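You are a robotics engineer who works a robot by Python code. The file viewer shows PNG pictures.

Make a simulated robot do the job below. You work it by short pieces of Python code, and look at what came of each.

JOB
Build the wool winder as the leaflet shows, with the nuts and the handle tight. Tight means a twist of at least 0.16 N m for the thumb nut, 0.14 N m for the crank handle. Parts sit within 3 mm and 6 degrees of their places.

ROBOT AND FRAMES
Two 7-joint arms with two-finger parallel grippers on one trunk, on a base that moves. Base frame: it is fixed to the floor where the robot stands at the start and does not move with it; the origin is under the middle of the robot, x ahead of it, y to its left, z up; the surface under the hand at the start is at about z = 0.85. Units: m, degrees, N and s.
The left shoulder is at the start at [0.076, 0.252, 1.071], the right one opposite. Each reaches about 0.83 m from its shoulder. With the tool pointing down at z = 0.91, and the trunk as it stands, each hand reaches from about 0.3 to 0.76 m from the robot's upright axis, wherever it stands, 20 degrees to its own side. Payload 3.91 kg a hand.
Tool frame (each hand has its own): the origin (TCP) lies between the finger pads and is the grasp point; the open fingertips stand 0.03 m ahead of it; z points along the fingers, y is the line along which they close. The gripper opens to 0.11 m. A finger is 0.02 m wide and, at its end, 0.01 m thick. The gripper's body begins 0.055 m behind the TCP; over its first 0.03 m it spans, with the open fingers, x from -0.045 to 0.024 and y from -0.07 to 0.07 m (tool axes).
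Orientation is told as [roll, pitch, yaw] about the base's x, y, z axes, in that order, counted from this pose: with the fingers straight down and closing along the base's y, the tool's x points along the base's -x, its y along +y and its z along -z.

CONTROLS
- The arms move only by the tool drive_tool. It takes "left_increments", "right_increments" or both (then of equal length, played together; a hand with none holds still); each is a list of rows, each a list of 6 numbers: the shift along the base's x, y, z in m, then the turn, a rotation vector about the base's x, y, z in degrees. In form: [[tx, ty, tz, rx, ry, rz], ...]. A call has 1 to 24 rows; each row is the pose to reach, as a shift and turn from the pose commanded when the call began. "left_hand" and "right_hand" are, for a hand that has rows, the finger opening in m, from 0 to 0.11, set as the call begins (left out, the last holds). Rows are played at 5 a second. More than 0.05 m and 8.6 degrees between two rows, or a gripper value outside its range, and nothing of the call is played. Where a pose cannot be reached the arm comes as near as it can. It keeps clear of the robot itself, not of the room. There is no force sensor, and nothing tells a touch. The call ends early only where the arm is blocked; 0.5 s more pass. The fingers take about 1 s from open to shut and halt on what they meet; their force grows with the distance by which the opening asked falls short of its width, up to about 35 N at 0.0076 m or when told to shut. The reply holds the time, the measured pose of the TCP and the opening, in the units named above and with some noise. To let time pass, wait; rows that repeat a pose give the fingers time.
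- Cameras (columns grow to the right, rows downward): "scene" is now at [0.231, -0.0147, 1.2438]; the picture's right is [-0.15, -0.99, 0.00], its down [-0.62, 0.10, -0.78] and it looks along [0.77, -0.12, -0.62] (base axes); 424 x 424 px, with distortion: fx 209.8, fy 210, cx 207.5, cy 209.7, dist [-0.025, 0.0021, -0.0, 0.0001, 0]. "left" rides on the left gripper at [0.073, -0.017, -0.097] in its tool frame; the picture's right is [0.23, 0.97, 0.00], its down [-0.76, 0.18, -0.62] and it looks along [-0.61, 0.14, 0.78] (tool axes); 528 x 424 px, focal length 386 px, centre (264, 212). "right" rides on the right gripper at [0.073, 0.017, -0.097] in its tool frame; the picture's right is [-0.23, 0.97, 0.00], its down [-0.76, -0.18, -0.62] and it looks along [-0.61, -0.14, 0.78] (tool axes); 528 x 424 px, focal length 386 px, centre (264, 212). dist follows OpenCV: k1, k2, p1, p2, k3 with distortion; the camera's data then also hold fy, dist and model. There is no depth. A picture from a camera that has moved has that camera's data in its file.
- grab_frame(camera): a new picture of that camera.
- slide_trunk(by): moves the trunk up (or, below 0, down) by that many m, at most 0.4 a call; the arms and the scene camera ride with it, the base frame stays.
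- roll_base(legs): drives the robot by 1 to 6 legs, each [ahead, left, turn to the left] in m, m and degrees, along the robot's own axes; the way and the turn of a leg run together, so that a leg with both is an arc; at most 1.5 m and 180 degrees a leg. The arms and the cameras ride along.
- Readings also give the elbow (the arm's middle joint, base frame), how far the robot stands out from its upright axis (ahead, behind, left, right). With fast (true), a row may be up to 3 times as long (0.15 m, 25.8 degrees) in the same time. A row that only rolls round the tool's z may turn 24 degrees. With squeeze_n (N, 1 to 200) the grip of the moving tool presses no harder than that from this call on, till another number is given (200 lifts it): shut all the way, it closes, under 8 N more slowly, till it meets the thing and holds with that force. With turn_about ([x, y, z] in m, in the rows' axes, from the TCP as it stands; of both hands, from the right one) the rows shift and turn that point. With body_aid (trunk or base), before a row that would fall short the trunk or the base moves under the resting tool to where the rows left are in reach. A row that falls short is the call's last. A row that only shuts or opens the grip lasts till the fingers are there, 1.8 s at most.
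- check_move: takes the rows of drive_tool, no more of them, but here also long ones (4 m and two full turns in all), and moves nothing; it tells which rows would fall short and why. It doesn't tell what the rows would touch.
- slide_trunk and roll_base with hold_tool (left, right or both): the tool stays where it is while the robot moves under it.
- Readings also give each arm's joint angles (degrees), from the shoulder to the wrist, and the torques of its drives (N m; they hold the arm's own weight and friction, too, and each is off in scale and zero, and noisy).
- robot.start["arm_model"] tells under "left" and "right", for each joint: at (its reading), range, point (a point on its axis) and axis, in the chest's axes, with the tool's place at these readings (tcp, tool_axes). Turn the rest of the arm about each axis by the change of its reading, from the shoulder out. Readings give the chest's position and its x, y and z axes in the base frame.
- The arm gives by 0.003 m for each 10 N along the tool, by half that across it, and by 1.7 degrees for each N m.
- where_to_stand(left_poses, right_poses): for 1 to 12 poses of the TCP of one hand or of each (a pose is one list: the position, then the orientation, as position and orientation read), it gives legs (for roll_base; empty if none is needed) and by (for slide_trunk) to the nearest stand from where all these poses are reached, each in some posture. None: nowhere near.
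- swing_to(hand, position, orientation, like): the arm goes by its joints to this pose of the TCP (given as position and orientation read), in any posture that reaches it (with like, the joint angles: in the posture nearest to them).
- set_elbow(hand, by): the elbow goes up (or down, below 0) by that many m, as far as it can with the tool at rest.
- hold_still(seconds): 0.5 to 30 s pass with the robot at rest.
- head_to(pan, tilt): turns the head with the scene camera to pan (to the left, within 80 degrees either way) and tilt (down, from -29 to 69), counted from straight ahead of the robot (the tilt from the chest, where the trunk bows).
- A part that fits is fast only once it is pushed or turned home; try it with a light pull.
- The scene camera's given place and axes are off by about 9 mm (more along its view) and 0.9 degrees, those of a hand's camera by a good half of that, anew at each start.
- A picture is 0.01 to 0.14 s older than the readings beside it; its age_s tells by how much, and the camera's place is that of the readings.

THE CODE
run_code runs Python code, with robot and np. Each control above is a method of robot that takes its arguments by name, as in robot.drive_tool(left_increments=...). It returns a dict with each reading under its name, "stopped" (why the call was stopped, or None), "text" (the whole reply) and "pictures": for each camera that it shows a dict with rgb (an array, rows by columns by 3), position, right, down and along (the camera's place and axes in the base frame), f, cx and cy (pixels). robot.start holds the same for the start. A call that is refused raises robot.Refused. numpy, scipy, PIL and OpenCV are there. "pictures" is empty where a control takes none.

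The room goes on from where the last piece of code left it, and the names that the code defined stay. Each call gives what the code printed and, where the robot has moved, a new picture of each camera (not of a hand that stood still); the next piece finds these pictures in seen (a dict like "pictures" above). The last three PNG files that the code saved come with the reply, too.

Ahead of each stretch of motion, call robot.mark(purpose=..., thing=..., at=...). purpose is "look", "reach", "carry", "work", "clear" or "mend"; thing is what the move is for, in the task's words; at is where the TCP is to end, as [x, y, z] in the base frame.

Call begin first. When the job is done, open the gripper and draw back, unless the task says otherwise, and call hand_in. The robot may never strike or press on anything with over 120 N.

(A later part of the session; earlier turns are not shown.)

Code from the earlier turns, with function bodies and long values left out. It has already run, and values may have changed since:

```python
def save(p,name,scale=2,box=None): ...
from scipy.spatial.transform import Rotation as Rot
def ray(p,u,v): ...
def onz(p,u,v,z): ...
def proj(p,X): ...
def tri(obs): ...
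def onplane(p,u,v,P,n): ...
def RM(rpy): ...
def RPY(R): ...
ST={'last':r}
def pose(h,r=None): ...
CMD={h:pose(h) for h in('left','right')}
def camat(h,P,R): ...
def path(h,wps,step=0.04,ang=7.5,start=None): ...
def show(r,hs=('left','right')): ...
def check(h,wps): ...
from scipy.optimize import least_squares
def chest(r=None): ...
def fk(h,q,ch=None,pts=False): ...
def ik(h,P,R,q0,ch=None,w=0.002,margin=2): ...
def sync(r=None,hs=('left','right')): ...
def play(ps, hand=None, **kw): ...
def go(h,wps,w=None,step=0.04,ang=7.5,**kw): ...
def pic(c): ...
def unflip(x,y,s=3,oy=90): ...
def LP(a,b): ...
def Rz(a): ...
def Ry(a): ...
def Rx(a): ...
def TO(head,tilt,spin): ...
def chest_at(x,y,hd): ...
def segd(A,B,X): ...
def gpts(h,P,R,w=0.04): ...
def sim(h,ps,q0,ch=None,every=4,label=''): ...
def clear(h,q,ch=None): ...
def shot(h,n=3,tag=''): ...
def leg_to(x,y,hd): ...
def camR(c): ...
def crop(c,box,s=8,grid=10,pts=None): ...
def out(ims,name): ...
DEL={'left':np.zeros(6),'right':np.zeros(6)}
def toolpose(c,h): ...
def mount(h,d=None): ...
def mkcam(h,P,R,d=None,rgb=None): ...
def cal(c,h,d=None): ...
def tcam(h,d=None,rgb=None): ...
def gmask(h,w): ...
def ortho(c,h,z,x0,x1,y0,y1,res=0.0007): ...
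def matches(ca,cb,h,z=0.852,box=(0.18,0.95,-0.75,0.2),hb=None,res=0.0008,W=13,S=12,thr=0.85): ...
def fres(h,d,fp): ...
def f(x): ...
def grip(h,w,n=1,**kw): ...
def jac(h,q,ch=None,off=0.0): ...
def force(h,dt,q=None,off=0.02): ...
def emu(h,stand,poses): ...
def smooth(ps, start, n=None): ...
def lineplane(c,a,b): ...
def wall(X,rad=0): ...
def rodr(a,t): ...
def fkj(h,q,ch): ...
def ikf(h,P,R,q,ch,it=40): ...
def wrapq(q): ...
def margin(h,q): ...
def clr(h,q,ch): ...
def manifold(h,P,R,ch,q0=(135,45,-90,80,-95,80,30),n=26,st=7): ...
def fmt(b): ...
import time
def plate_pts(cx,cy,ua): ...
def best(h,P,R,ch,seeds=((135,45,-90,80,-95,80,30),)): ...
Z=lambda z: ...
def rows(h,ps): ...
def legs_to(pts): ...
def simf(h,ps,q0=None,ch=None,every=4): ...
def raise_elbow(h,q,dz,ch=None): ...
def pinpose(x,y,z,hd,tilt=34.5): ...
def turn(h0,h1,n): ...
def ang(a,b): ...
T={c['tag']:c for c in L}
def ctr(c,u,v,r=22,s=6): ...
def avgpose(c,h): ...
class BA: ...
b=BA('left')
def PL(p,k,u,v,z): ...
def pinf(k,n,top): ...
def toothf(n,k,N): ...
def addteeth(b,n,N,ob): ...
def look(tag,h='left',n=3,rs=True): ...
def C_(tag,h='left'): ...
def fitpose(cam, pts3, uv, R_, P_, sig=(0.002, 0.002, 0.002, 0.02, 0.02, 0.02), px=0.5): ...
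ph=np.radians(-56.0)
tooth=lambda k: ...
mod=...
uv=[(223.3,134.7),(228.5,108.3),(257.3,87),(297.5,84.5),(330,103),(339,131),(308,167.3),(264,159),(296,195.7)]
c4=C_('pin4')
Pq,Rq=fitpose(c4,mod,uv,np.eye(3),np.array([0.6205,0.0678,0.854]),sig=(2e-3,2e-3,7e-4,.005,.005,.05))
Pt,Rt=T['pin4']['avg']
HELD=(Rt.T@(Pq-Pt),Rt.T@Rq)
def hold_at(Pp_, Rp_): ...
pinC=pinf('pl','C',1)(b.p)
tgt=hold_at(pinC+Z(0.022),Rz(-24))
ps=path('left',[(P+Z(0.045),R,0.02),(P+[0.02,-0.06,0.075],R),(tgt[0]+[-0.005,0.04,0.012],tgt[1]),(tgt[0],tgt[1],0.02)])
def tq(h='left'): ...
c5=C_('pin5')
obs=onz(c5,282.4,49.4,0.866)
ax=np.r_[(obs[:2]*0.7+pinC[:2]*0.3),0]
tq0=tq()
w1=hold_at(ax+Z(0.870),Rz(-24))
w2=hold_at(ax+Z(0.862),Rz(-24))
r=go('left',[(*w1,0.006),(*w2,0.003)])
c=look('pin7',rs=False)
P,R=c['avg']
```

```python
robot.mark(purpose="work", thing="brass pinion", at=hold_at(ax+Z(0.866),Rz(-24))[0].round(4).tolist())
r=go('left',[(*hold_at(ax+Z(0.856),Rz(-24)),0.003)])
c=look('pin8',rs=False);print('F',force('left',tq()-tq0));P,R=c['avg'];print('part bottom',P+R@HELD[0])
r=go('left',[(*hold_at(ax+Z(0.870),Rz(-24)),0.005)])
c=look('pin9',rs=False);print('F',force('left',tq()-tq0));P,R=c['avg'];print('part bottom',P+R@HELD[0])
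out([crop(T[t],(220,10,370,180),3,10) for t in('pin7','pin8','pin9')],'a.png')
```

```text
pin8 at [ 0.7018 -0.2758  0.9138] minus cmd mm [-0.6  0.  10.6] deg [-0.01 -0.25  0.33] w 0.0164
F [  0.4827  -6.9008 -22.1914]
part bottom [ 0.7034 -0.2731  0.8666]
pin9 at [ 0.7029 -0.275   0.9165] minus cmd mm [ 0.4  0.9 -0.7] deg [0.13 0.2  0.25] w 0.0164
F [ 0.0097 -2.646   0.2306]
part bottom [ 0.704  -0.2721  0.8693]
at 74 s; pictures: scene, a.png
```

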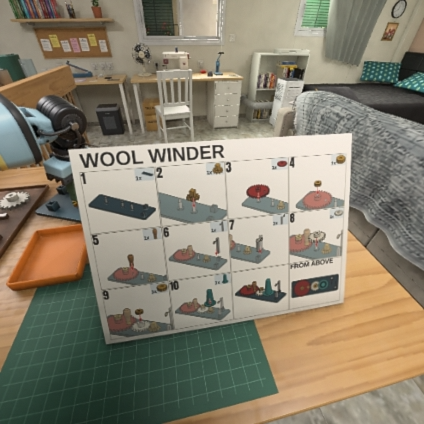

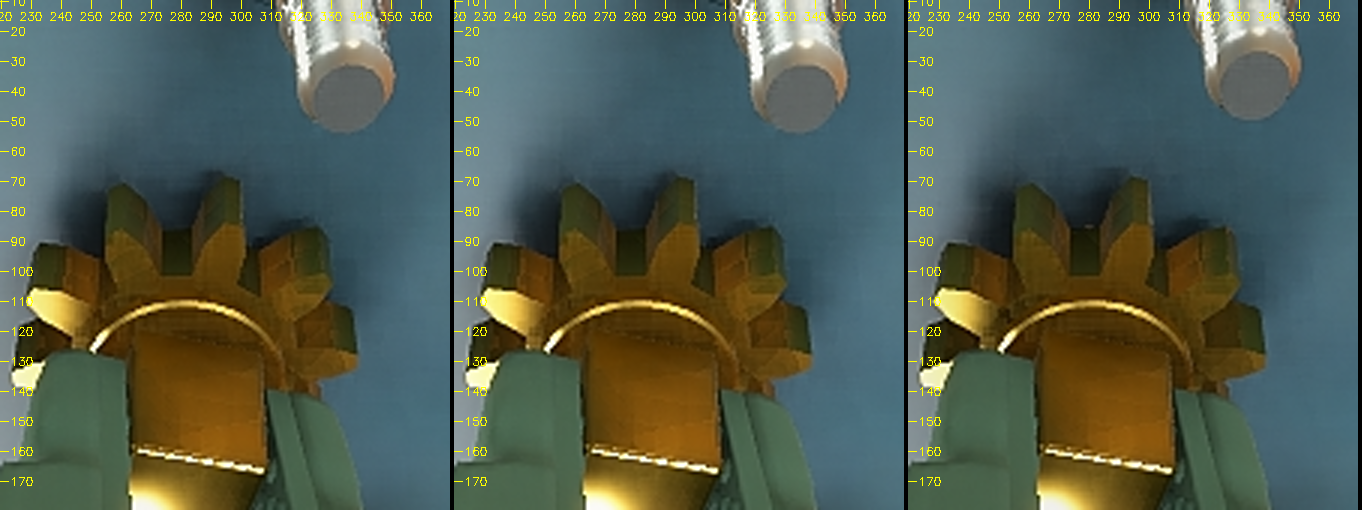

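```python
def circ(X):
    X=np.array(X)[:,:2];s_=np.linalg.lstsq(np.c_[2*X,np.ones(len(X))],(X**2).sum(1),rcond=None)[0];c=s_[:2]
    return c,np.linalg.norm(X-c,axis=1),np.degrees(np.arctan2(*(X-c).T[::-1]))
out([crop(T['start'],(122,146,252,256),7,10)],'a.png')
out([crop(T['pin2'],(0,0,150,175),5,10)],'b.png')
```

```text
at 74 s; pictures: a.png, b.png
```

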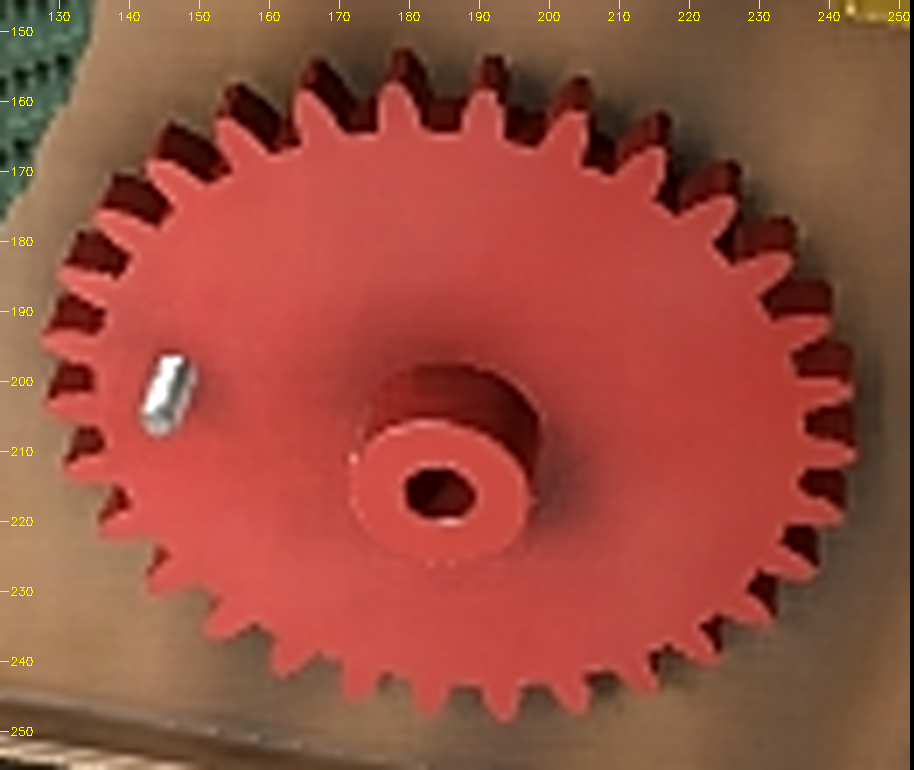

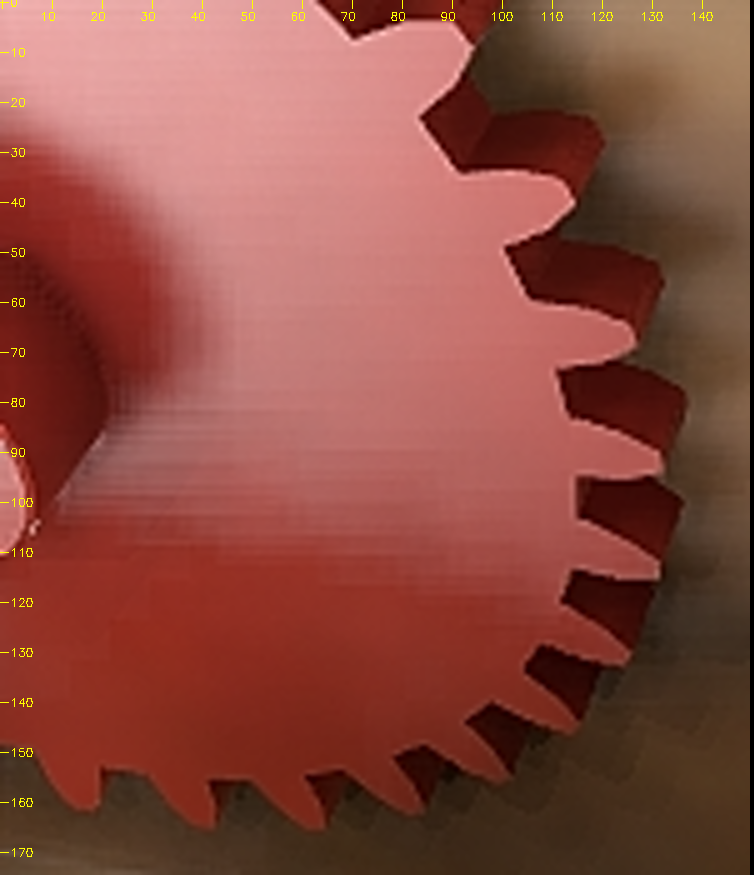

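```python
b.pr['dim']=(np.array([0.096,0.056,0.866,0.040,0.030]),np.array([1e-4,1e-4,0.01,0.002,0.002]))
b.add('pin5',pinf('pl','C',0),282.4,49.4,0.4);b.add('pin7',pinf('pl','B',1),335.8,42.3,0.5)
b.var('pn2',[0.6207,0.0676,0.888,0.0]);
def sqf(n,sx,sy,hw=0.008): return lambda p:p[n][:3]+Rz(np.degrees(p[n][3]))@np.array([sx*hw,sy*hw,0])
for t,ob in dict(pin1=[(1,1,383,49.5),(-1,1,434.5,65),(-1,-1,474,6.5)],pin2=[(1,-1,263.5,122.7),(-1,-1,300.3,130.5),(-1,1,289.5,157.7),(1,1,255,150)],pin3=[(1,-1,265.3,159),(-1,-1,309,167.5),(-1,1,295.5,196.3),(1,1,254.7,188.5)]).items():
    for sx,sy,u,v in ob: b.add(t,sqf('pn2',sx,sy),u,v,0.8)
b.extra.append(lambda p,ct,cams:(p['pn2'][2]-np.mean([p[n][2] for n in('q1','q2','q3','q4')]))/3e-4)
b.var('red',[0.751,0.080,0.864,0.0635,0.]);b.pr['red']=(np.array([0.751,0.08,0.864,0.0635,0.]),np.array([1,1,1,1,10.]))
ob=[('start',*x) for x in[(178,157.5),(204,162),(226.5,174),(240.5,191.5),(244,210.5),(238,227.5),(223.5,240),(204,247),(182.7,247.5),(161.5,241.5),(143,229.5),(131,213),(127.7,194),(135.5,176),(153.5,163)]]
ob+=[('pin2',*x) for x in[(92.5,6.5),(113.7,38),(126.5,66.5),(132,92),(131.3,113.5),(125,131.5),(114.7,145),(100.5,155),(82.7,161.7),(63,165),(41,165),(17.5,161.3)]]
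print(circ([onz(b.cam(t),u,v,0.864) for t,u,v in ob[:15]])[0])
b.p['red'][:2]=circ([onz(b.cam(t),u,v,0.864) for t,u,v in ob[:15]])[0]
addteeth(b,'red',30,ob)
b.extra.append(lambda p,ct,cams:(p['red'][2]-p['pinion'][2])/4e-4)
b.var('redhub',[0.880]);b.add('start',lambda p:np.r_[p['red'][:2],p['redhub']],184.4,216.2,0.5)
b.var('stud',[0.0435,np.radians(-88),0.876])
studf=lambda top:(lambda p:np.r_[p['red'][:2]+p['stud'][0]*np.array([np.cos(p['stud'][1]),np.sin(p['stud'][1])]),p['stud'][2] if top else p['red'][2]])
b.add('start',studf(1),144.2,205.5,0.7);b.add('start',studf(0),146.7,198.3,0.7)
t=time.time();b.solve();print(time.time()-t);b.pp('d','f','fing','pl','dim','pinion','pn2','red','redhub','stud','nut1','nut2','tb1','tb2','tt1','tt2')
print(np.degrees(b.p['red'][4]),np.degrees(b.p['stud'][1]),'hub dia',np.linalg.norm(onz(b.cam('start'),171.3,215,0.882)-onz(b.cam('start'),197.3,217,0.882)))
```

```text
[0.7511 0.0794]
rms 0.42869551511641324 bad []
27.92334532737732
d [  1.38  -8.86  -6.3  -19.16   0.91   2.7 ] +- [0.41 0.3  0.86 1.57 1.47 1.69]
f [-0.05] +- [0.98]
fing [9.54 0.79 0.34] +- [0.13 0.2  0.62]
pl [ 680.9  -324.67 1152.34] +- [0.36 0.49 4.52]
dim [ 96.02  56.   867.3   39.42  29.8 ] +- [0.1  0.09 0.93 0.44 0.29]
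pinion [643.64 131.43 863.5   23.43 285.14] +- [0.4  0.6  0.91 0.14 5.5 ]
pn2 [620.54  68.   887.93 -25.76] +- [0.39 0.62 0.9  8.73]
red [751.34  79.29 863.42  62.94  31.28] +- [0.59 0.62 0.91 0.27 2.53]
redhub [879.31] +- [1.23]
stud [   43.19 -1639.23   876.01] +- [ 0.56 23.13  1.84]
nut1 [586.66   1.95 865.34] +- [0.78 0.56 1.88]
nut2 [468.87 -40.83 866.63] +- [0.76 0.76 2.87]
tb1 [516.04 -71.77 864.75] +- [1.06 0.65 2.99]
tb2 [513.58 -83.19 865.21] +- [1.06 0.63 3.02]
tt1 [618.36 -91.92 864.42] +- [0.58 0.6  1.25]
tt2 [ 616.02 -103.    864.36] +- [0.57 0.58 1.25]
1.7921493355577975 -93.92081562861678 hub dia 0.027249770045857675
at 74 s; pictures: none, as the robot has not moved
```

```python
DEL['left']=b.p['d'].copy()
r=go('left',[(*hold_at(ax+Z(0.866),Rz(-24)),0.004)])
robot.mark(purpose="clear", thing="brass pinion", at=(CMD['left'][0]+Z(0.04)).round(4).tolist())
P,R=CMD['left']
r=play({'left':[(P,R),(P+Z(0.004),R),(P+Z(0.02),R),(P+Z(0.04),R)]},{'left':0.034})
c=look('pinion_on')
def tipto(tip,R): return np.array(tip)-0.03*R[:,2],R
def hv(a): return np.array([np.cos(np.radians(a)),np.sin(np.radians(a)),0])
Rr_=TO(55,22,180);Gr=tipto(np.array([0.7513,0.0793,0.8692])+0.002*hv(55),Rr_)
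robot.mark(purpose="reach", thing="red gear", at=Gr[0].round(4).tolist())
wps=[((0.71,-0.12,0.98),TO(60,18,90)),(Gr[0]-0.045*Rr_[:,2],Rr_)]
ps=path('left',wps,ang=8.4);simf('left',ps+path('left',[Gr],start=wps[-1]));t=check('left',wps+[Gr]);print(t)
if t.startswith('every'):
    r=play({'left':ps},{'left':0.046});show(r,['left']);print(clear('left',r['left_joint angles']))
    c=look('red0')
    out([crop(c,(100,0,450,290),3,20,proj(C_('red0'),[toothf('red',k,30)(b.p) for k in range(30)]+[np.r_[b.p['red'][:2],0.8795]])),crop(T['pinion_on'],(200,0,370,200),3,20)],'a.png')
```

```text
pinion_on at [ 0.7034 -0.2766  0.9543] minus cmd mm [ 1.  -0.8  1.1] deg [0.08 0.28 0.32] w 0.0339
3 [ 0.706 -0.22   0.964] [ 137   68  -99   78 -100  100  -44]  m 15 j6 leaf 0.155 wall 0.209 [ 0.437 -0.08   1.111]
7 [ 0.708 -0.163  0.973] [ 138   74  -98   78 -104  100  -19]  m 15 j6 leaf 0.193 wall 0.181 [ 0.419 -0.053  1.107]
11 [ 0.712 -0.104  0.976] [ 139   78  -97   75 -107   99    4]  m 16 j6 leaf 0.230 wall 0.161 [ 0.404 -0.033  1.101]
15 [ 0.722 -0.039  0.961] [ 138   82  -97   69 -110   94   26]  m 21 j6 leaf 0.234 wall 0.144 [ 0.39  -0.017  1.093]
19 [0.732 0.026 0.946] [ 136   83  -97   60 -111   87   48]  m 28 j6 leaf 0.234 wall 0.093 [ 0.386 -0.013  1.088]
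23 [0.746 0.072 0.897] [ 128   80 -100   46 -105   76   56]  m 39 j6 leaf 0.230 wall 0.037 [ 0.399 -0.026  1.08 ]
every row is in reach
t 80.6 stopped None
left [0.7355, 0.0583, 0.9379] [0.3, 21.9, -125.0] w 0.046 q [126.8, 82.7, -87.8, 53.6, -112.2, 84.5, 57.7] tq [6.66, -1.64, 6.05, 1.38, -0.19, -0.37, 0.02] el [0.3877, -0.0134, 1.0813]
leaf 0.233 wall 0.051 table 0.123 E [0.388, -0.014, 1.083]
red0 at [0.7353 0.0573 0.9372] minus cmd mm [-1.  -0.6 -1.6] deg [-0.25 -0.09 -0.07] w 0.046
at 81 s; pictures: scene, left, a.png
```

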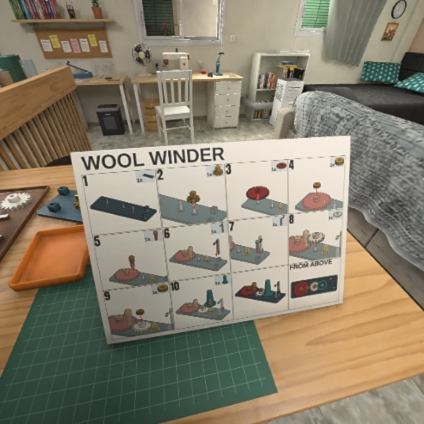

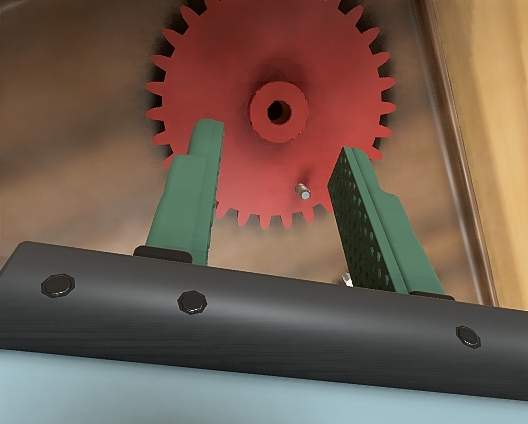

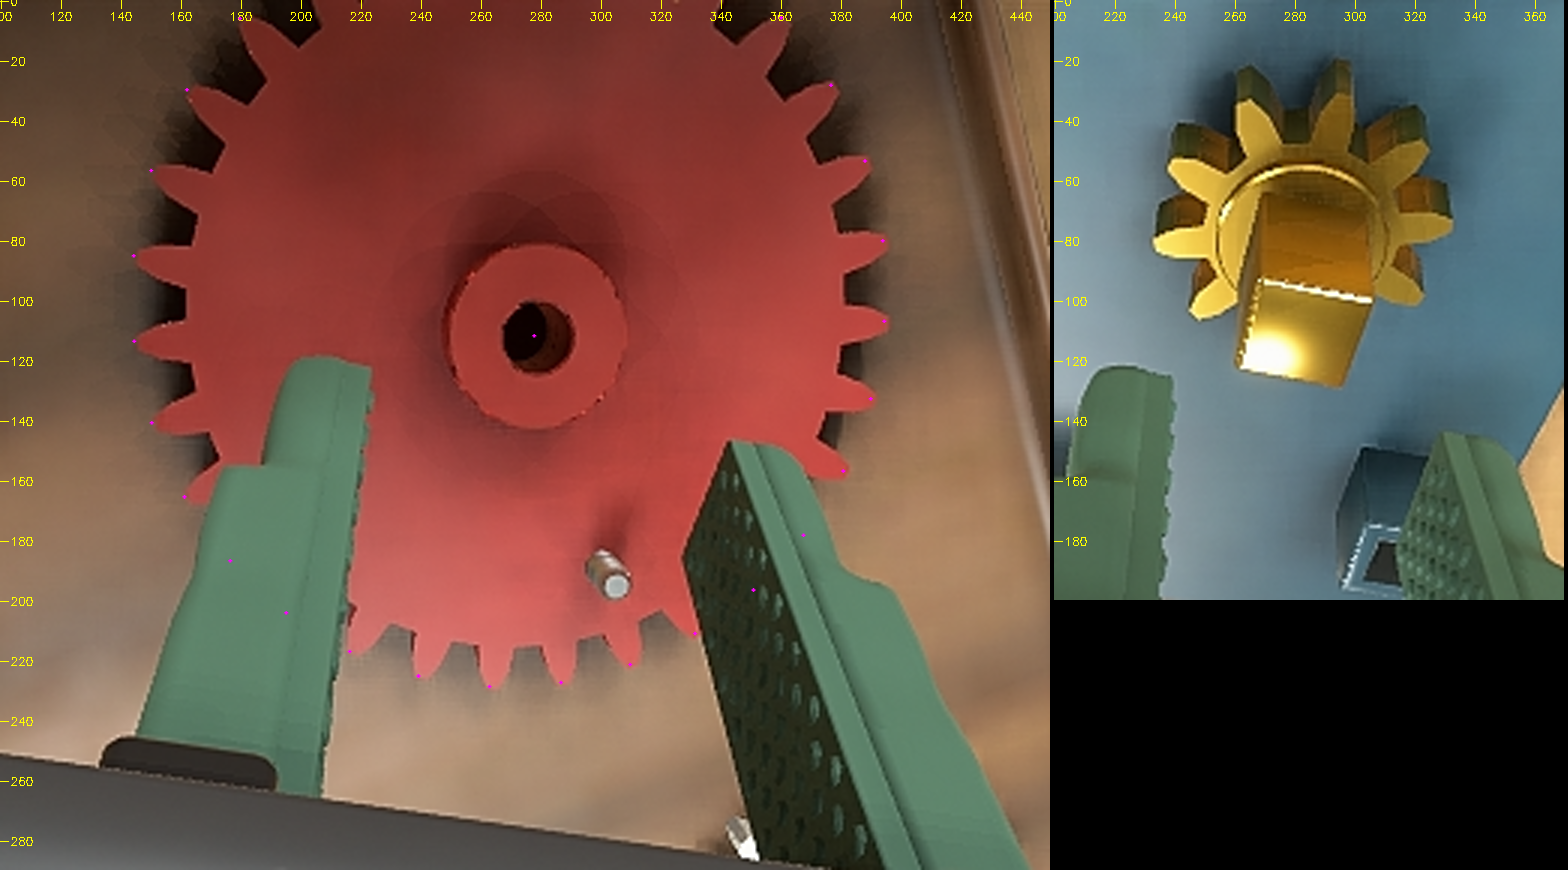

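```python
cr=C_('red0');hub=onz(cr,279,112,0.8795);print(hub)
Gr=tipto(np.r_[hub[:2],0.8695]+0.002*hv(55),Rr_)
r=go('left',[(*Gr,0.012)],w=0.04)
c=look('red1');cc=C_('red1');u_,v_=proj(cc,hub);print(u_,v_)
patch=c['rgb'][int(v_)-5:int(v_)+6,int(u_)-8:int(u_)+3].mean((0,1));print(patch)
if patch[0]<90:
    r=grip('left',0.0);show(r,['left']);c=look('red2',rs=False)
out([crop(c,(110,0,460,290),3,20,proj(mkcam('left',*c['avg']),[toothf('red',k,30)(b.p) for k in range(30)]+[hub]))],'a.png')
```

```text
[0.7519 0.0787 0.8795]
red1 at [0.7459 0.0713 0.8976] minus cmd mm [-0.7  0.1  0.3] deg [ 0.27 -0.03 -0.01] w 0.0396
282.81264226608243 164.46352416732947
[29.8347  7.3058  3.0909]
t 82.3 stopped None
left [0.7452, 0.0718, 0.8976] [-0.1, 22.3, -125.2] w 0.0275 q [120.9, 80.0, -89.2, 46.4, -108.5, 77.1, 55.5] tq [6.94, 0.51, 5.75, 0.96, -0.15, -0.47, 0.05] el [0.3967, -0.0265, 1.073]
red2 at [0.746  0.0711 0.8978] minus cmd mm [ 0.1 -0.2  0.2] deg [ 0.   -0.01 -0.03] w 0.0275
at 82 s; pictures: scene, left, a.png
```

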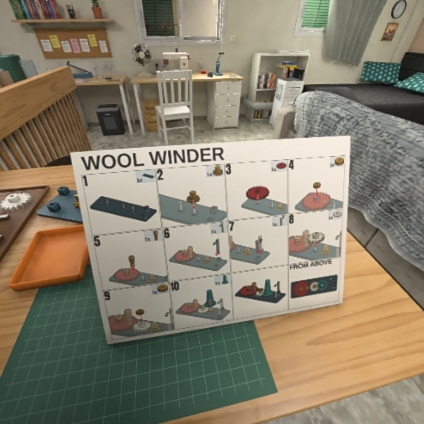

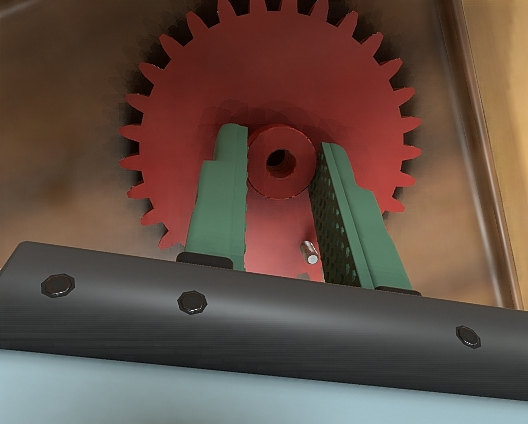

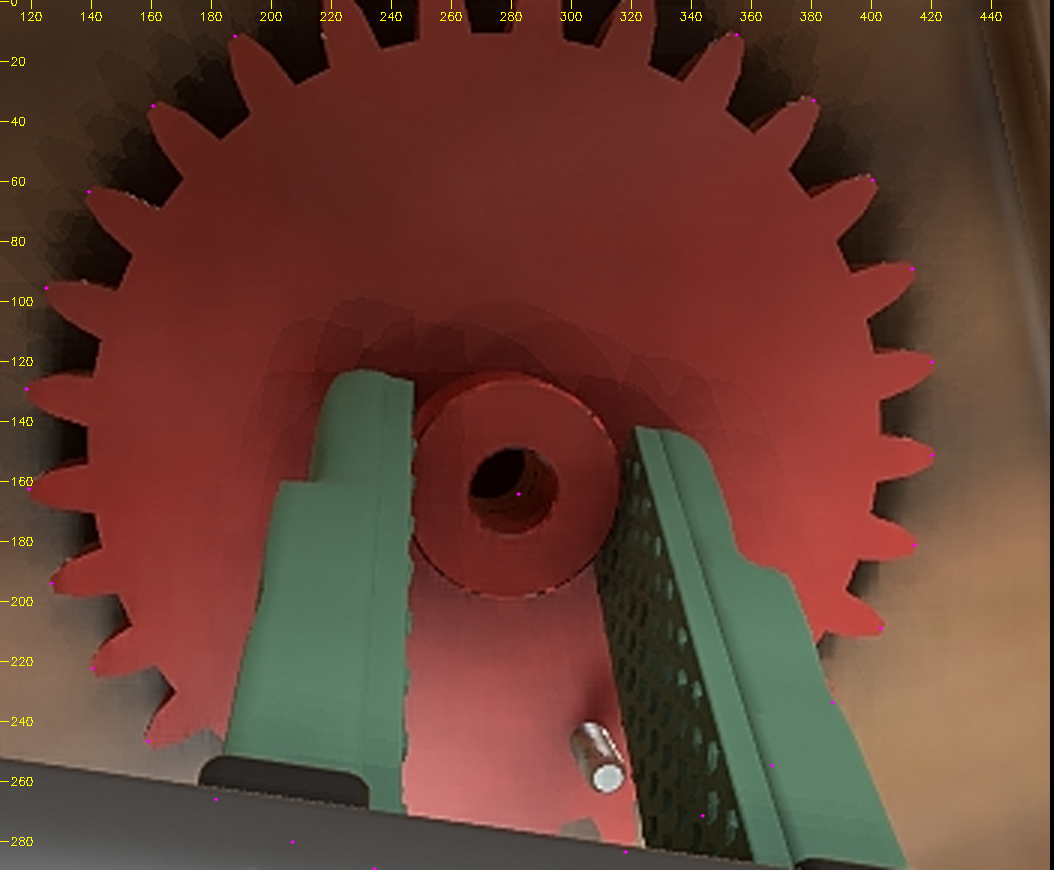

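```python
def gear_model(N,rt,z,ks,ph=0): return [[rt*np.cos(ph+2*np.pi*k/N),rt*np.sin(ph+2*np.pi*k/N),z] for k in ks]
def assign(cam,P,R,pts,uv):
    pr=proj(cam,P+np.array(pts)@R.T);return [pts[int(np.argmin(np.linalg.norm(pr-np.array(o),axis=1)))] for o in uv]
c2=C_('red2');Pq=np.array([0.7515,0.0792,0.8534]);Rq=Rz(-94.2)
uvR=[(189,11.7),(161.3,34.7),(139.7,64),(125,96),(119,129.3),(119.3,162.3),(126.7,193.7),(140,222.7),(356,11.3),(381.3,33.3),(401.3,60.3),(414.3,89.7),(421,121),(421,151.7),(414.7,181.3),(404,209)]
modR=assign(c2,Pq,Rq,gear_model(30,0.063,0.010,range(30)),uvR)+[[0,0,0.026]];uvR+=[(281,163.2)]
Pq,Rq=fitpose(c2,modR,uvR,Rq,Pq,sig=(2e-3,2e-3,1e-3,.003,.003,.05))
Pt,Rt=T['red2']['avg'];HELD=(Rt.T@(Pq-Pt),Rt.T@Rq);print(HELD[0])
UA=np.degrees(b.p['pl'][2]);pinA=pinf('pl','A',1)(b.p);pinB=pinf('pl','B',1)(b.p);print(pinA,pinB,UA)
tgt=hold_at(pinA+Z(0.015),Rz(UA));print(tgt[0],RPY(tgt[1]))
robot.mark(purpose="carry", thing="red gear", at=hold_at(np.r_[pinA[:2],0.867],Rz(UA))[0].round(4).tolist())
P,R=CMD['left']
wps=[(P+[-0.004,-0.006,0.04],R,0.02),hold_at((0.715,-0.07,0.945),Rz(-94.2-65)),hold_at((0.675,-0.27,0.945),Rz(-94.2-140)),hold_at(pinA+[0.004,0.012,0.028],Rz(UA+6)),(*tgt,0.015)]
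ps=path('left',wps,ang=8.4);simf('left',ps);t=check('left',wps);print(t,len(ps))
if t.startswith('every'):
    r=play({'left':ps[:2]+ps[2:]});show(r,['left']);print(clear('left',r['left_joint angles']))
    c=look('red3')
    out([crop(c,(0,0,528,300),2,20,proj(C_('red3'),[pinA,pinA-Z(0.04)]))],'a.png')
    out([crop(T[t],(240,120,330,210),7,10,proj(C_('red3'),[pinA]) if t=='red3' else None) for t in('red2','red3')],'b.png')
```

```text
fit rms px 0.30503055191055917 d [ 0.   -0.16  0.13] [-0.05  0.03 -0.08]
[-0.0078  0.0001  0.0447]
[ 0.6419 -0.4124  0.9067] [ 0.6809 -0.3247  0.9067] 66.0242957442207
[ 0.6498 -0.4067  0.966 ] [-0.1455 22.3053 35.2154]
3 [0.737 0.049 0.944] [ 127   84  -87   57 -112   84   51]  m 31 j6 leaf 0.235 wall 0.062 [ 0.382 -0.009  1.083]
7 [ 0.719 -0.018  0.97 ] [ 129   91  -85   75 -105   83   30]  m 32 j6 leaf 0.239 wall 0.110 [0.352 0.016 1.081]
11 [ 0.702 -0.09   0.989] [131  91 -83  82 -94  84   4]  m 31 j6 leaf 0.239 wall 0.107 [0.349 0.018 1.082]
15 [ 0.688 -0.175  0.989] [130  87 -84  84 -83  84 -21]  m 31 j6 leaf 0.221 wall 0.125 [0.37  0.002 1.086]
19 [ 0.674 -0.26   0.989] [129  77 -84  81 -74  89 -47]  m 26 j6 leaf 0.172 wall 0.164 [ 0.408 -0.037  1.092]
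23 [ 0.662 -0.337  0.983] [128  65 -84  74 -69  95 -71]  m 20 j6 leaf 0.126 wall 0.222 [ 0.448 -0.096  1.096]
27 [ 0.651 -0.4    0.973] [126  53 -84  66 -69 101 -92]  m 14 j6 leaf 0.100 wall 0.287 [ 0.474 -0.161  1.096]
28 [ 0.65  -0.407  0.966] [126  52 -84  66 -69 102 -95]  m 13 j6 leaf 0.097 wall 0.294 [ 0.476 -0.168  1.094]
every row is in reach 29
t 88.9 stopped None
left [0.6479, -0.4074, 0.9667] [-0.2, 22.0, 35.4] w 0.0275 q [124.8, 52.0, -82.8, 66.1, -69.8, 102.1, -94.2] tq [16.41, -0.85, 8.58, 1.24, 0.8, -0.21, 0.06] el [0.475, -0.1652, 1.0893]
leaf 0.097 wall 0.293 table 0.151 E [0.476, -0.167, 1.092]
red3 at [ 0.6492 -0.4076  0.9665] minus cmd mm [-0.6 -0.9  0.5] deg [ 0.13 -0.29  0.2 ] w 0.0275
at 89 s; pictures: scene, left, a.png, b.png
```

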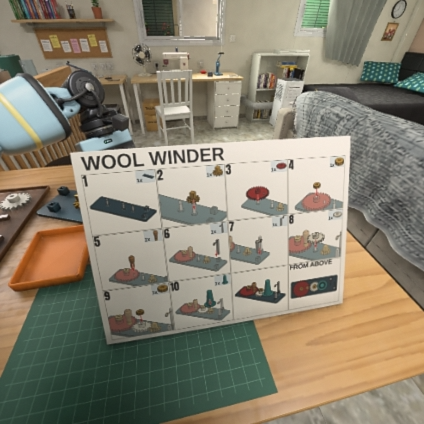

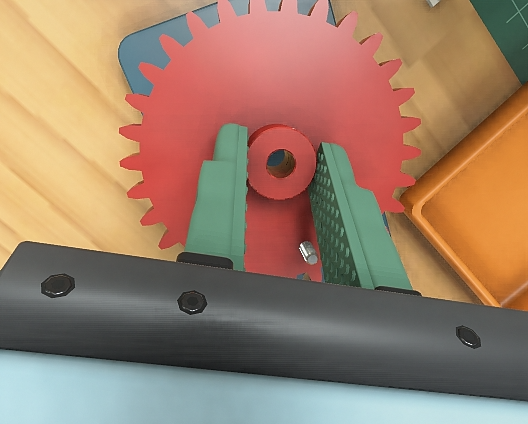

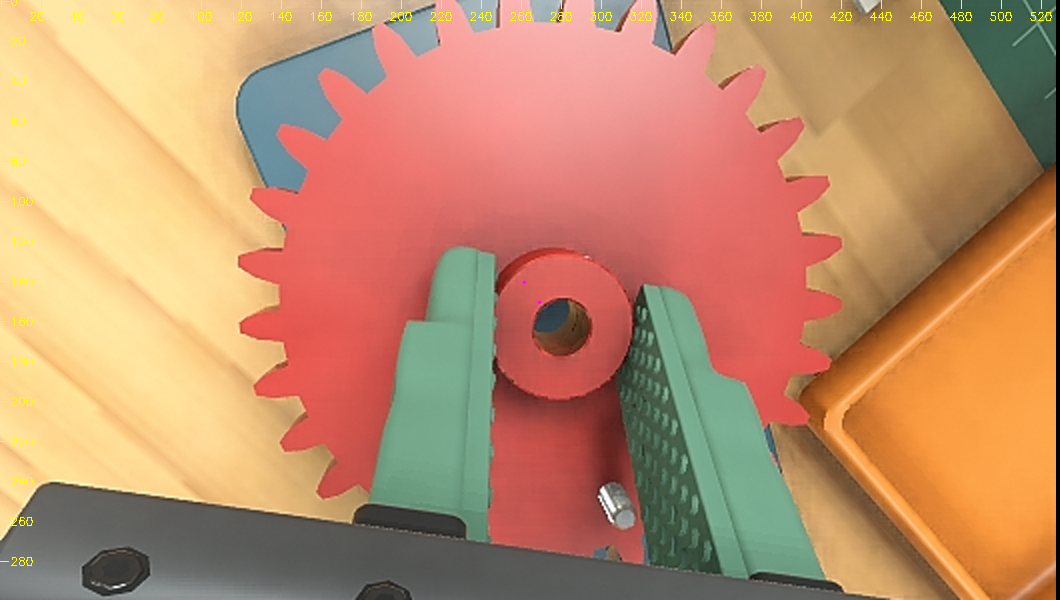

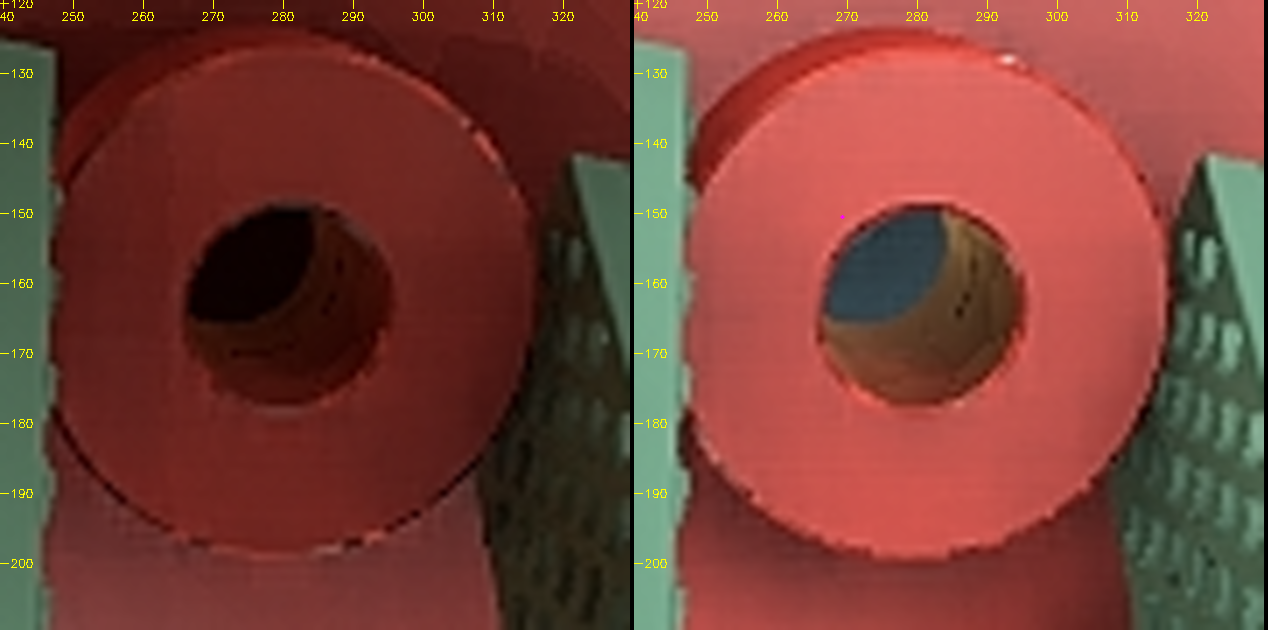

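```python
c3=C_('red3')
out([crop(c3,(105,0,230,105),6,10),crop(c3,(315,0,350,35),6,10),crop(c3,(372,200,402,245),6,10)],'a.png')
def toplate(X,k='pl'): x,y,a=b.p[k];return Rz(-np.degrees(a))@(np.array(X)-[x,y,0])
cp=b.cam('plate1')
print('old end edge',[toplate(onz(cp,*p,0.864),'pl0').round(4) for p in((18,185),(83,249))],'old side',[toplate(onz(cp,*p,0.864),'pl0').round(4) for p in((20,149),(195,0),(223,233),(481,0))])
print('P1 sides',[toplate(onz(b.cam('P1'),*p,0.864)).round(4) for p in((104,250),(233,0),(301,277),(480,0))])
print('now',[toplate(onz(c3,*p,0.864)).round(4) for p in((135,33),(215,2.5),(120,63),(133,92),(327.5,0),(335,24),(384,213),(390,233))])
```

```text
old end edge [array([-0.1703,  0.0438,  0.864 ]), array([-0.17  , -0.0089,  0.864 ])] old side [array([-0.1547,  0.0583,  0.864 ]), array([-0.017 ,  0.0585,  0.864 ]), array([-0.1005, -0.0596,  0.864 ]), array([ 0.1353, -0.0594,  0.864 ])]
P1 sides [array([-0.0821,  0.0587,  0.864 ]), array([0.0776, 0.0589, 0.864 ]), array([-0.0409, -0.0588,  0.864 ]), array([ 0.1501, -0.0575,  0.864 ])]
now [array([-0.1708, -0.0445,  0.864 ]), array([-0.1715,  0.0004,  0.864 ]), array([-0.1598, -0.058 ,  0.864 ]), array([-0.1441, -0.0577,  0.864 ]), array([-0.1543,  0.058 ,  0.864 ]), array([-0.1417,  0.0587,  0.864 ]), array([-0.0259,  0.0593,  0.864 ]), array([-0.0111,  0.0599,  0.864 ])]
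at 89 s; pictures: a.png
```

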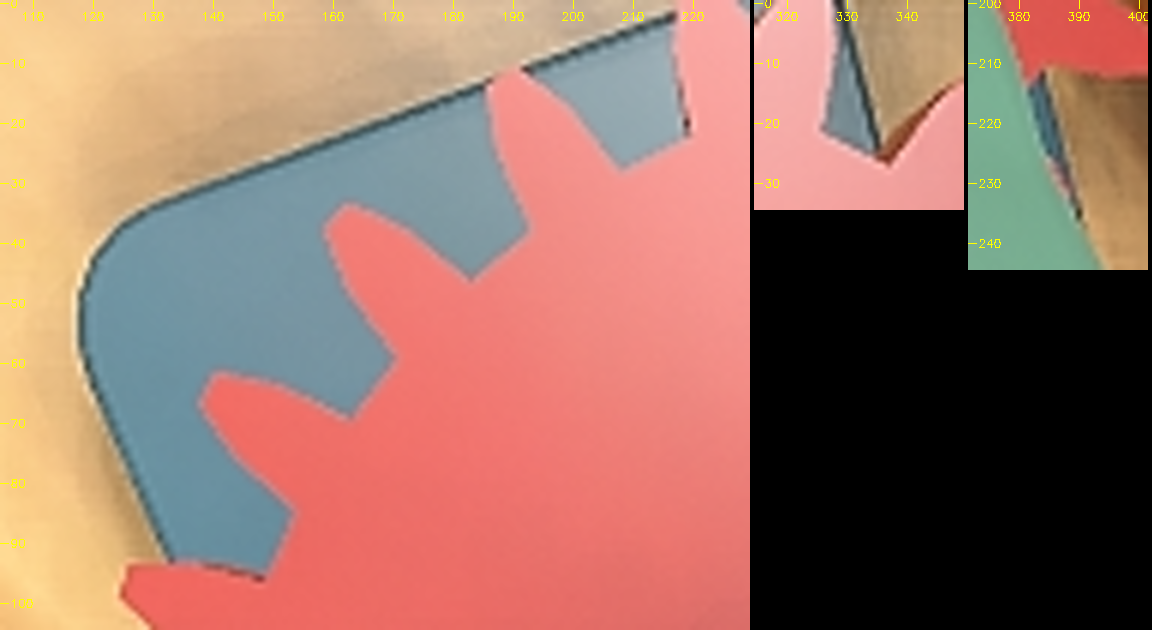

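```python
axA=np.r_[(pinA-0.0008*hv(UA)+0.0002*hv(UA+90))[:2],0];tq0=tq()
r=go('left',[(*hold_at(axA+Z(0.910),Rz(UA)),0.006),(*hold_at(axA+Z(0.899),Rz(UA)),0.003)]);show(r,['left'])
c=look('red4',rs=False);print('F',force('left',tq()-tq0))
out([crop(T['red4'],(240,120,330,210),7,10,proj(C_('red4'),[axA+Z(0.9067)]))],'b.png')
```

```text
t 90.6 stopped None
left [0.6487, -0.407, 0.9416] [-0.1, 22.7, 34.9] w 0.0275 q [122.1, 52.3, -82.8, 66.3, -70.0, 100.0, -95.6] tq [16.84, -0.44, 8.9, 1.07, 0.87, -0.2, 0.06] el [0.475, -0.1655, 1.0808]
red4 at [ 0.6491 -0.4073  0.9426] minus cmd mm [-0.3  0.  -0.7] deg [-0.18  0.29 -0.28] w 0.0275
F [0.1974 0.2525 1.1013]
at 91 s; pictures: scene, left, b.png
```

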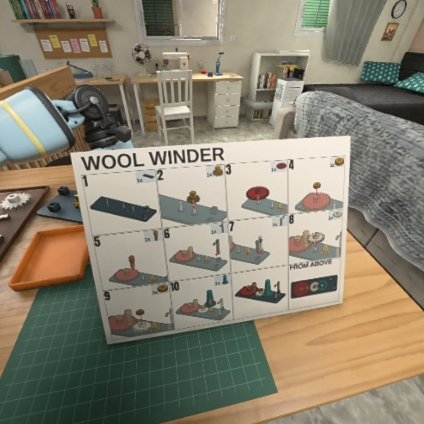

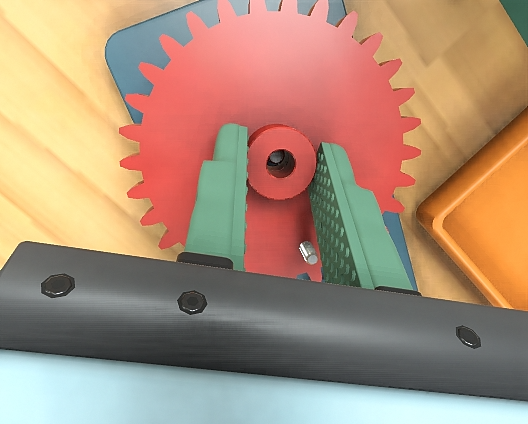

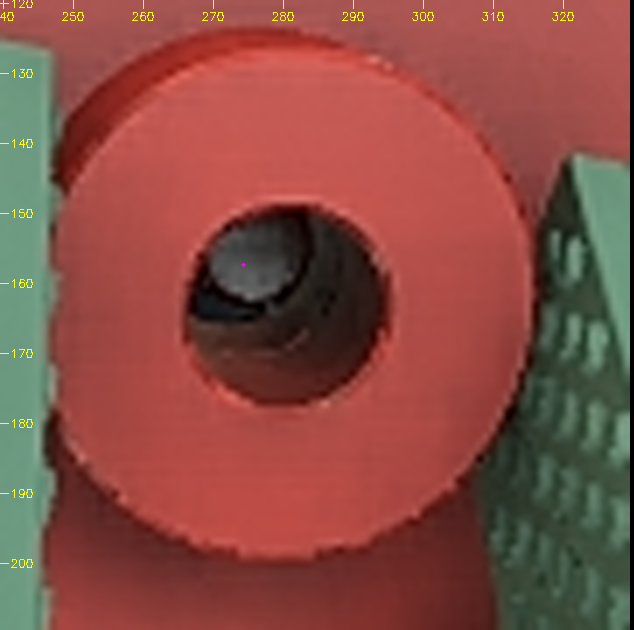

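```python
c4=C_('red4');d=onz(c4,275.7,155.3,0.9067)-onz(c4,274.4,155.9,0.9067);print(d);axA=axA+d*[1,1,0]
r=go('left',[(*hold_at(axA+Z(0.888),Rz(UA)),0.004),(*hold_at(axA+Z(0.870),Rz(UA)),0.006),(*hold_at(axA+Z(0.863),Rz(UA)),0.0035)]);show(r,['left'])
c=look('red5',rs=False);print('F',force('left',tq()-tq0));P,R=c['avg'];print('part bottom',P+R@HELD[0])
out([crop(T['red5'],(240,120,330,210),7,10,proj(C_('red5'),[axA+Z(0.9067)]))],'b.png')
```

```text
[-0.0006  0.0002  0.    ]
t 92.5 stopped None
left [0.649, -0.4077, 0.9112] [-0.3, 22.7, 34.8] w 0.0275 q [120.1, 52.9, -85.2, 67.0, -69.6, 95.8, -97.1] tq [12.67, 0.75, 5.67, 0.13, 0.11, -0.06, -0.04] el [0.4736, -0.1666, 1.0706]
red5 at [ 0.6495 -0.4077  0.9098] minus cmd mm [ 0.8 -0.5  2.5] deg [-0.41  0.19 -0.3 ] w 0.0275
F [ 0.4469  1.9382 -6.8599]
part bottom [ 0.6414 -0.4136  0.8656]
at 92 s; pictures: scene, left, b.png
```

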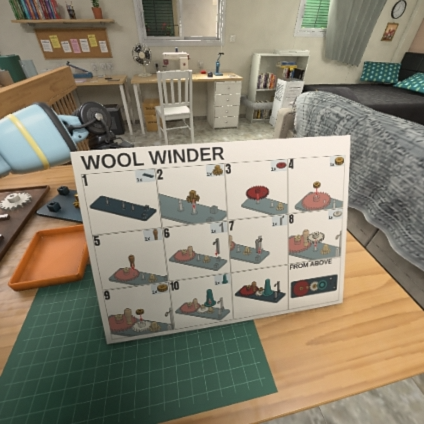

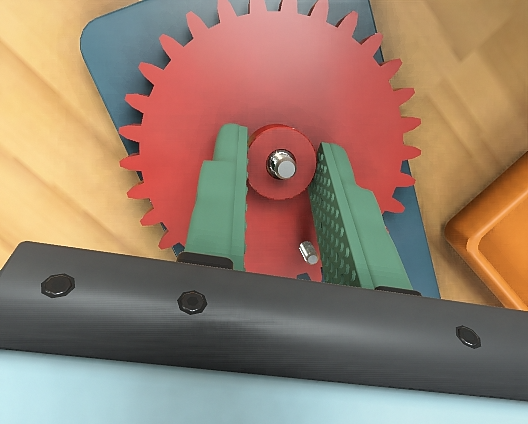

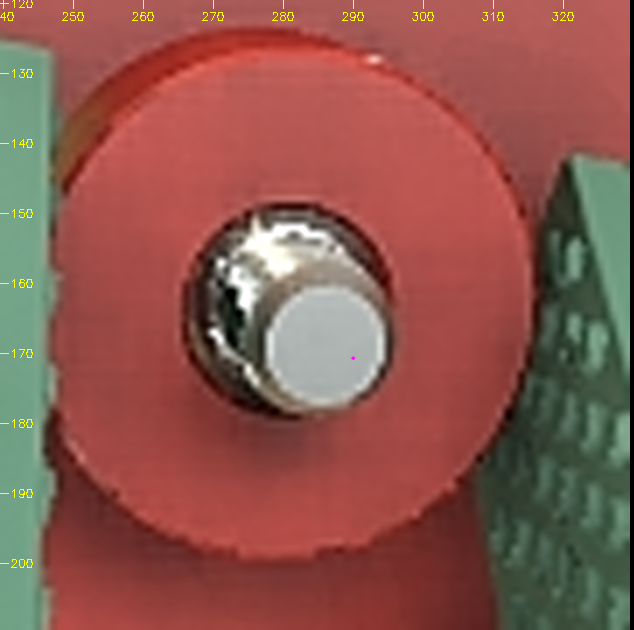

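```python
P,R=T['red5']['avg'];CMD['left']=(np.r_[P[:2],CMD['left'][0][2]],CMD['left'][1])
P,R=CMD['left']
robot.mark(purpose="clear", thing="red gear", at=(P+Z(0.05)).round(4).tolist())
r=play({'left':[(P+Z(0.003),R),(P+Z(0.006),R),(P+Z(0.025),R),(P+Z(0.05),R)]},{'left':0.044})
c=look('red_on')
V=lambda yaw:TO(0,0,yaw)
N1=np.array([0.5867,0.002,0.0])
robot.mark(purpose="reach", thing="thumb nut", at=[0.5867,0.002,0.886])
wps=[((0.63,-0.25,0.985),TO(-145,10,180+50)),((0.595,-0.04,0.965),V(150)),(N1+Z(0.925),V(160),0.025)]
ps=path('left',wps,ang=8.4);simf('left',ps+path('left',[(N1+Z(0.886),V(160))],start=wps[-1][:2]));t=check('left',wps+[(N1+Z(0.886),V(160))]);print(t,len(ps))
if t.startswith('every'):
    r=play({'left':ps},{'left':0.046});show(r,['left']);print(clear('left',r['left_joint angles']))
    c=look('nutA0')
    out([crop(c,(220,40,340,160),6,10,proj(C_('nutA0'),[N1+Z(0.8653)])),crop(T['red_on'],(230,60,340,220),5,10,proj(C_('red_on'),[axA+Z(0.9067),axA+Z(0.892)]))],'a.png')
```

```text
red_on at [ 0.6486 -0.4061  0.9566] minus cmd mm [-1.   1.5 -0.7] deg [-0.39  0.19 -0.29] w 0.0437
3 [ 0.638 -0.317  0.973] [129  66 -86  80 -73 102 -67]  m 13 j6 leaf 0.109 wall 0.216 [ 0.445 -0.089  1.096]
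7 [ 0.626 -0.224  0.982] [133  78 -87  87 -79 106 -43]  m 9 j6 leaf 0.156 wall 0.159 [ 0.404 -0.032  1.094]
11 [ 0.608 -0.119  0.972] [134  92 -87  91 -86 106 -22]  m 9 j6 leaf 0.230 wall 0.106 [0.347 0.02  1.08 ]
15 [ 0.592 -0.026  0.952] [133 101 -87  89 -92 104  -7]  m 11 j6 leaf 0.238 wall 0.078 [0.302 0.047 1.068]
18 [0.587 0.002 0.886] [130 105 -96  88 -92  93  -4]  m 22 j6 leaf 0.238 wall 0.070 [0.283 0.055 1.063]
every row is in reach 18
t 97.8 stopped None
left [0.5857, 0.0021, 0.926] [-0.1, -0.3, 159.7] w 0.0456 q [131.7, 103.7, -89.8, 87.2, -93.1, 100.2, -4.8] tq [0.85, -2.64, 8.64, 1.12, 0.2, -0.2, 0.03] el [0.2841, 0.0529, 1.0629]
leaf 0.238 wall 0.072 table 0.131 E [0.289, 0.053, 1.065]
nutA0 at [0.5857 0.002  0.9254] minus cmd mm [-1.  -0.   0.4] deg [ 0.23  0.3  -0.2 ] w 0.0456
at 98 s; pictures: scene, left, a.png
```

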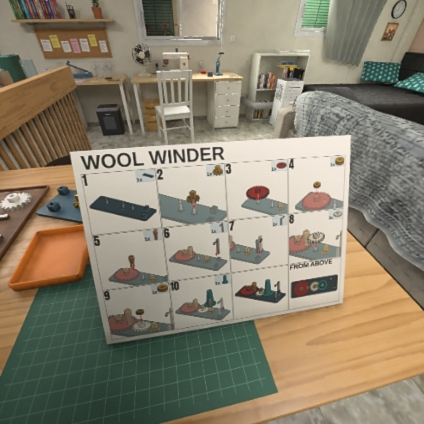

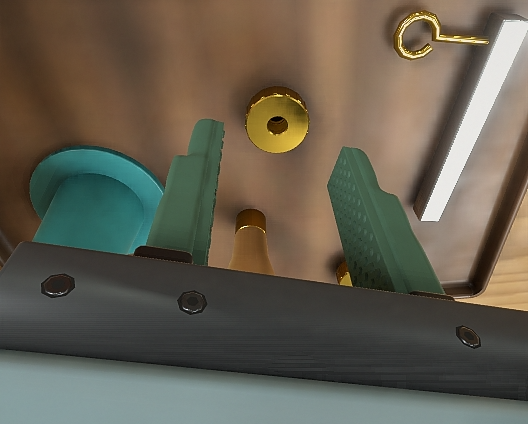

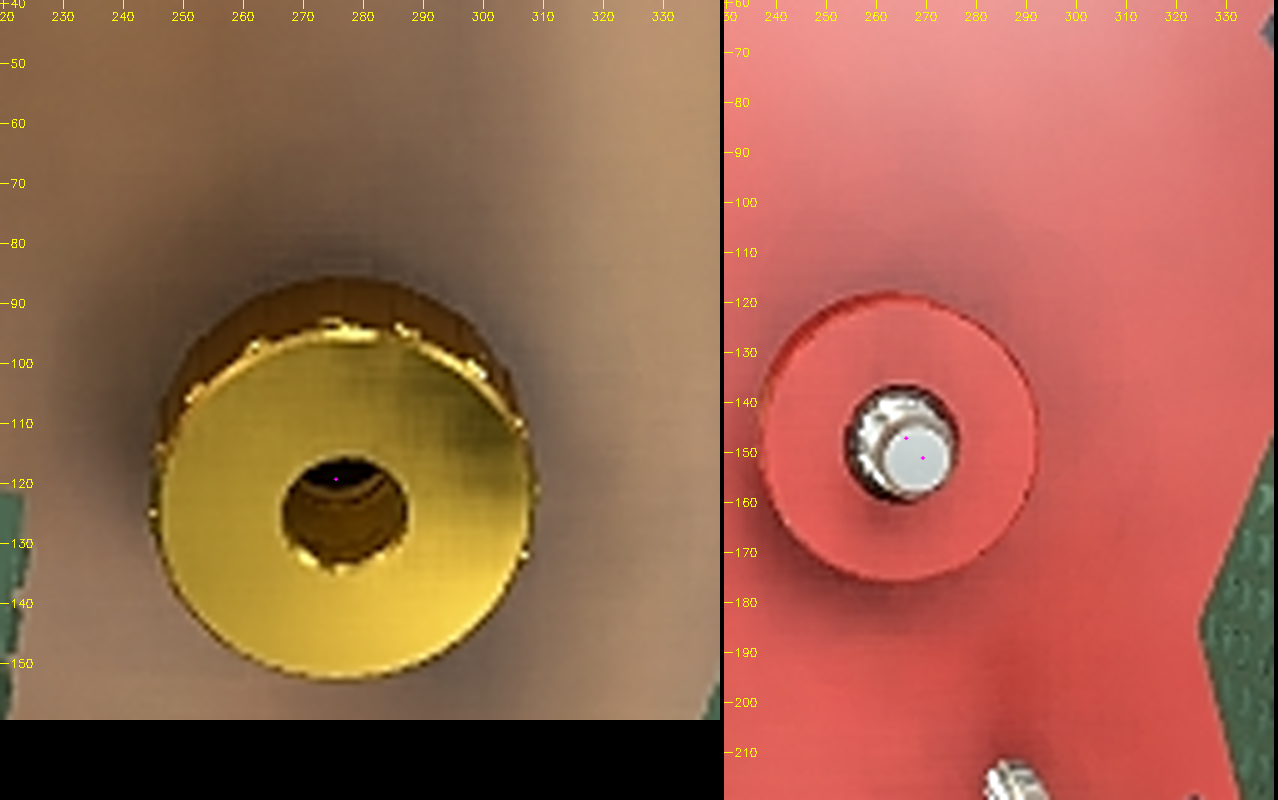

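```python
cn=C_('nutA0')
print(tri([(b.cam('start'),111.2,35.8),(b.cam('LL2'),360.8,171.8),(cn,277,125)]),tri([(b.cam('LL2'),360.8,171.8),(cn,277,125)]),tri([(b.cam('start'),111.2,35.8),(cn,277,125)]))
for z in(0.8635,0.8655,0.868): print(z,onz(cn,277,125,z),np.linalg.norm(onz(cn,246.3,124,z)-onz(cn,308,124,z)), np.linalg.norm(onz(b.cam('tray'),252.3,121.2,z)-onz(b.cam('tray'),279.3,121.2,z)),'bottom edge',onz(cn,277,85.7,0.8535),'top edge',onz(cn,277,95,z))
print('tall post corners',[onz(cn,*p,0.865).round(4) for p in((504,17),(420.5,221),(438,221.5))],b.p['tt1'],b.p['tb1'],b.p['tb2'])
out([crop(T['nutA0'],(405,190,455,235),8,10,proj(cn,[b.p['tb1'],b.p['tb2']])),crop(T['nutA0'],(478,0,528,45),8,10,proj(cn,[b.p['tt1'],b.p['tt2']])),crop(T['pin5'],(420,255,475,305),8,10,proj(C_('pin5'),[b.p['nut1']]))],'a.png')
```

```text
(array([0.5855, 0.0017, 0.8673]), [0.001, 0.0006, 0.0007]) (array([0.5851, 0.0013, 0.8675]), [0.0003, 0.0003]) (array([0.5856, 0.0021, 0.8685]), [0.0006, 0.0006])
0.8635 [0.5829 0.0016 0.8635] 0.0287519965658669 0.02889264462687876 bottom edge [ 0.5976 -0.0004  0.8535] top edge [0.5973 0.0001 0.8635]
0.8655 [0.5839 0.0016 0.8655] 0.028403421594449405 0.02875331203426873 bottom edge [ 0.5976 -0.0004  0.8535] top edge [0.5981 0.0001 0.8655]
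0.868 [0.5851 0.0016 0.868 ] 0.027967702880177563 0.0285791462935062 bottom edge [ 0.5976 -0.0004  0.8535] top edge [0.5991 0.0001 0.868 ]
tall post corners [array([ 0.6175, -0.0912,  0.865 ]), array([ 0.5144, -0.0722,  0.865 ]), array([ 0.5126, -0.0821,  0.865 ])] [ 0.6184 -0.0919  0.8644] [ 0.516  -0.0718  0.8648] [ 0.5136 -0.0832  0.8652]
at 98 s; pictures: a.png
```

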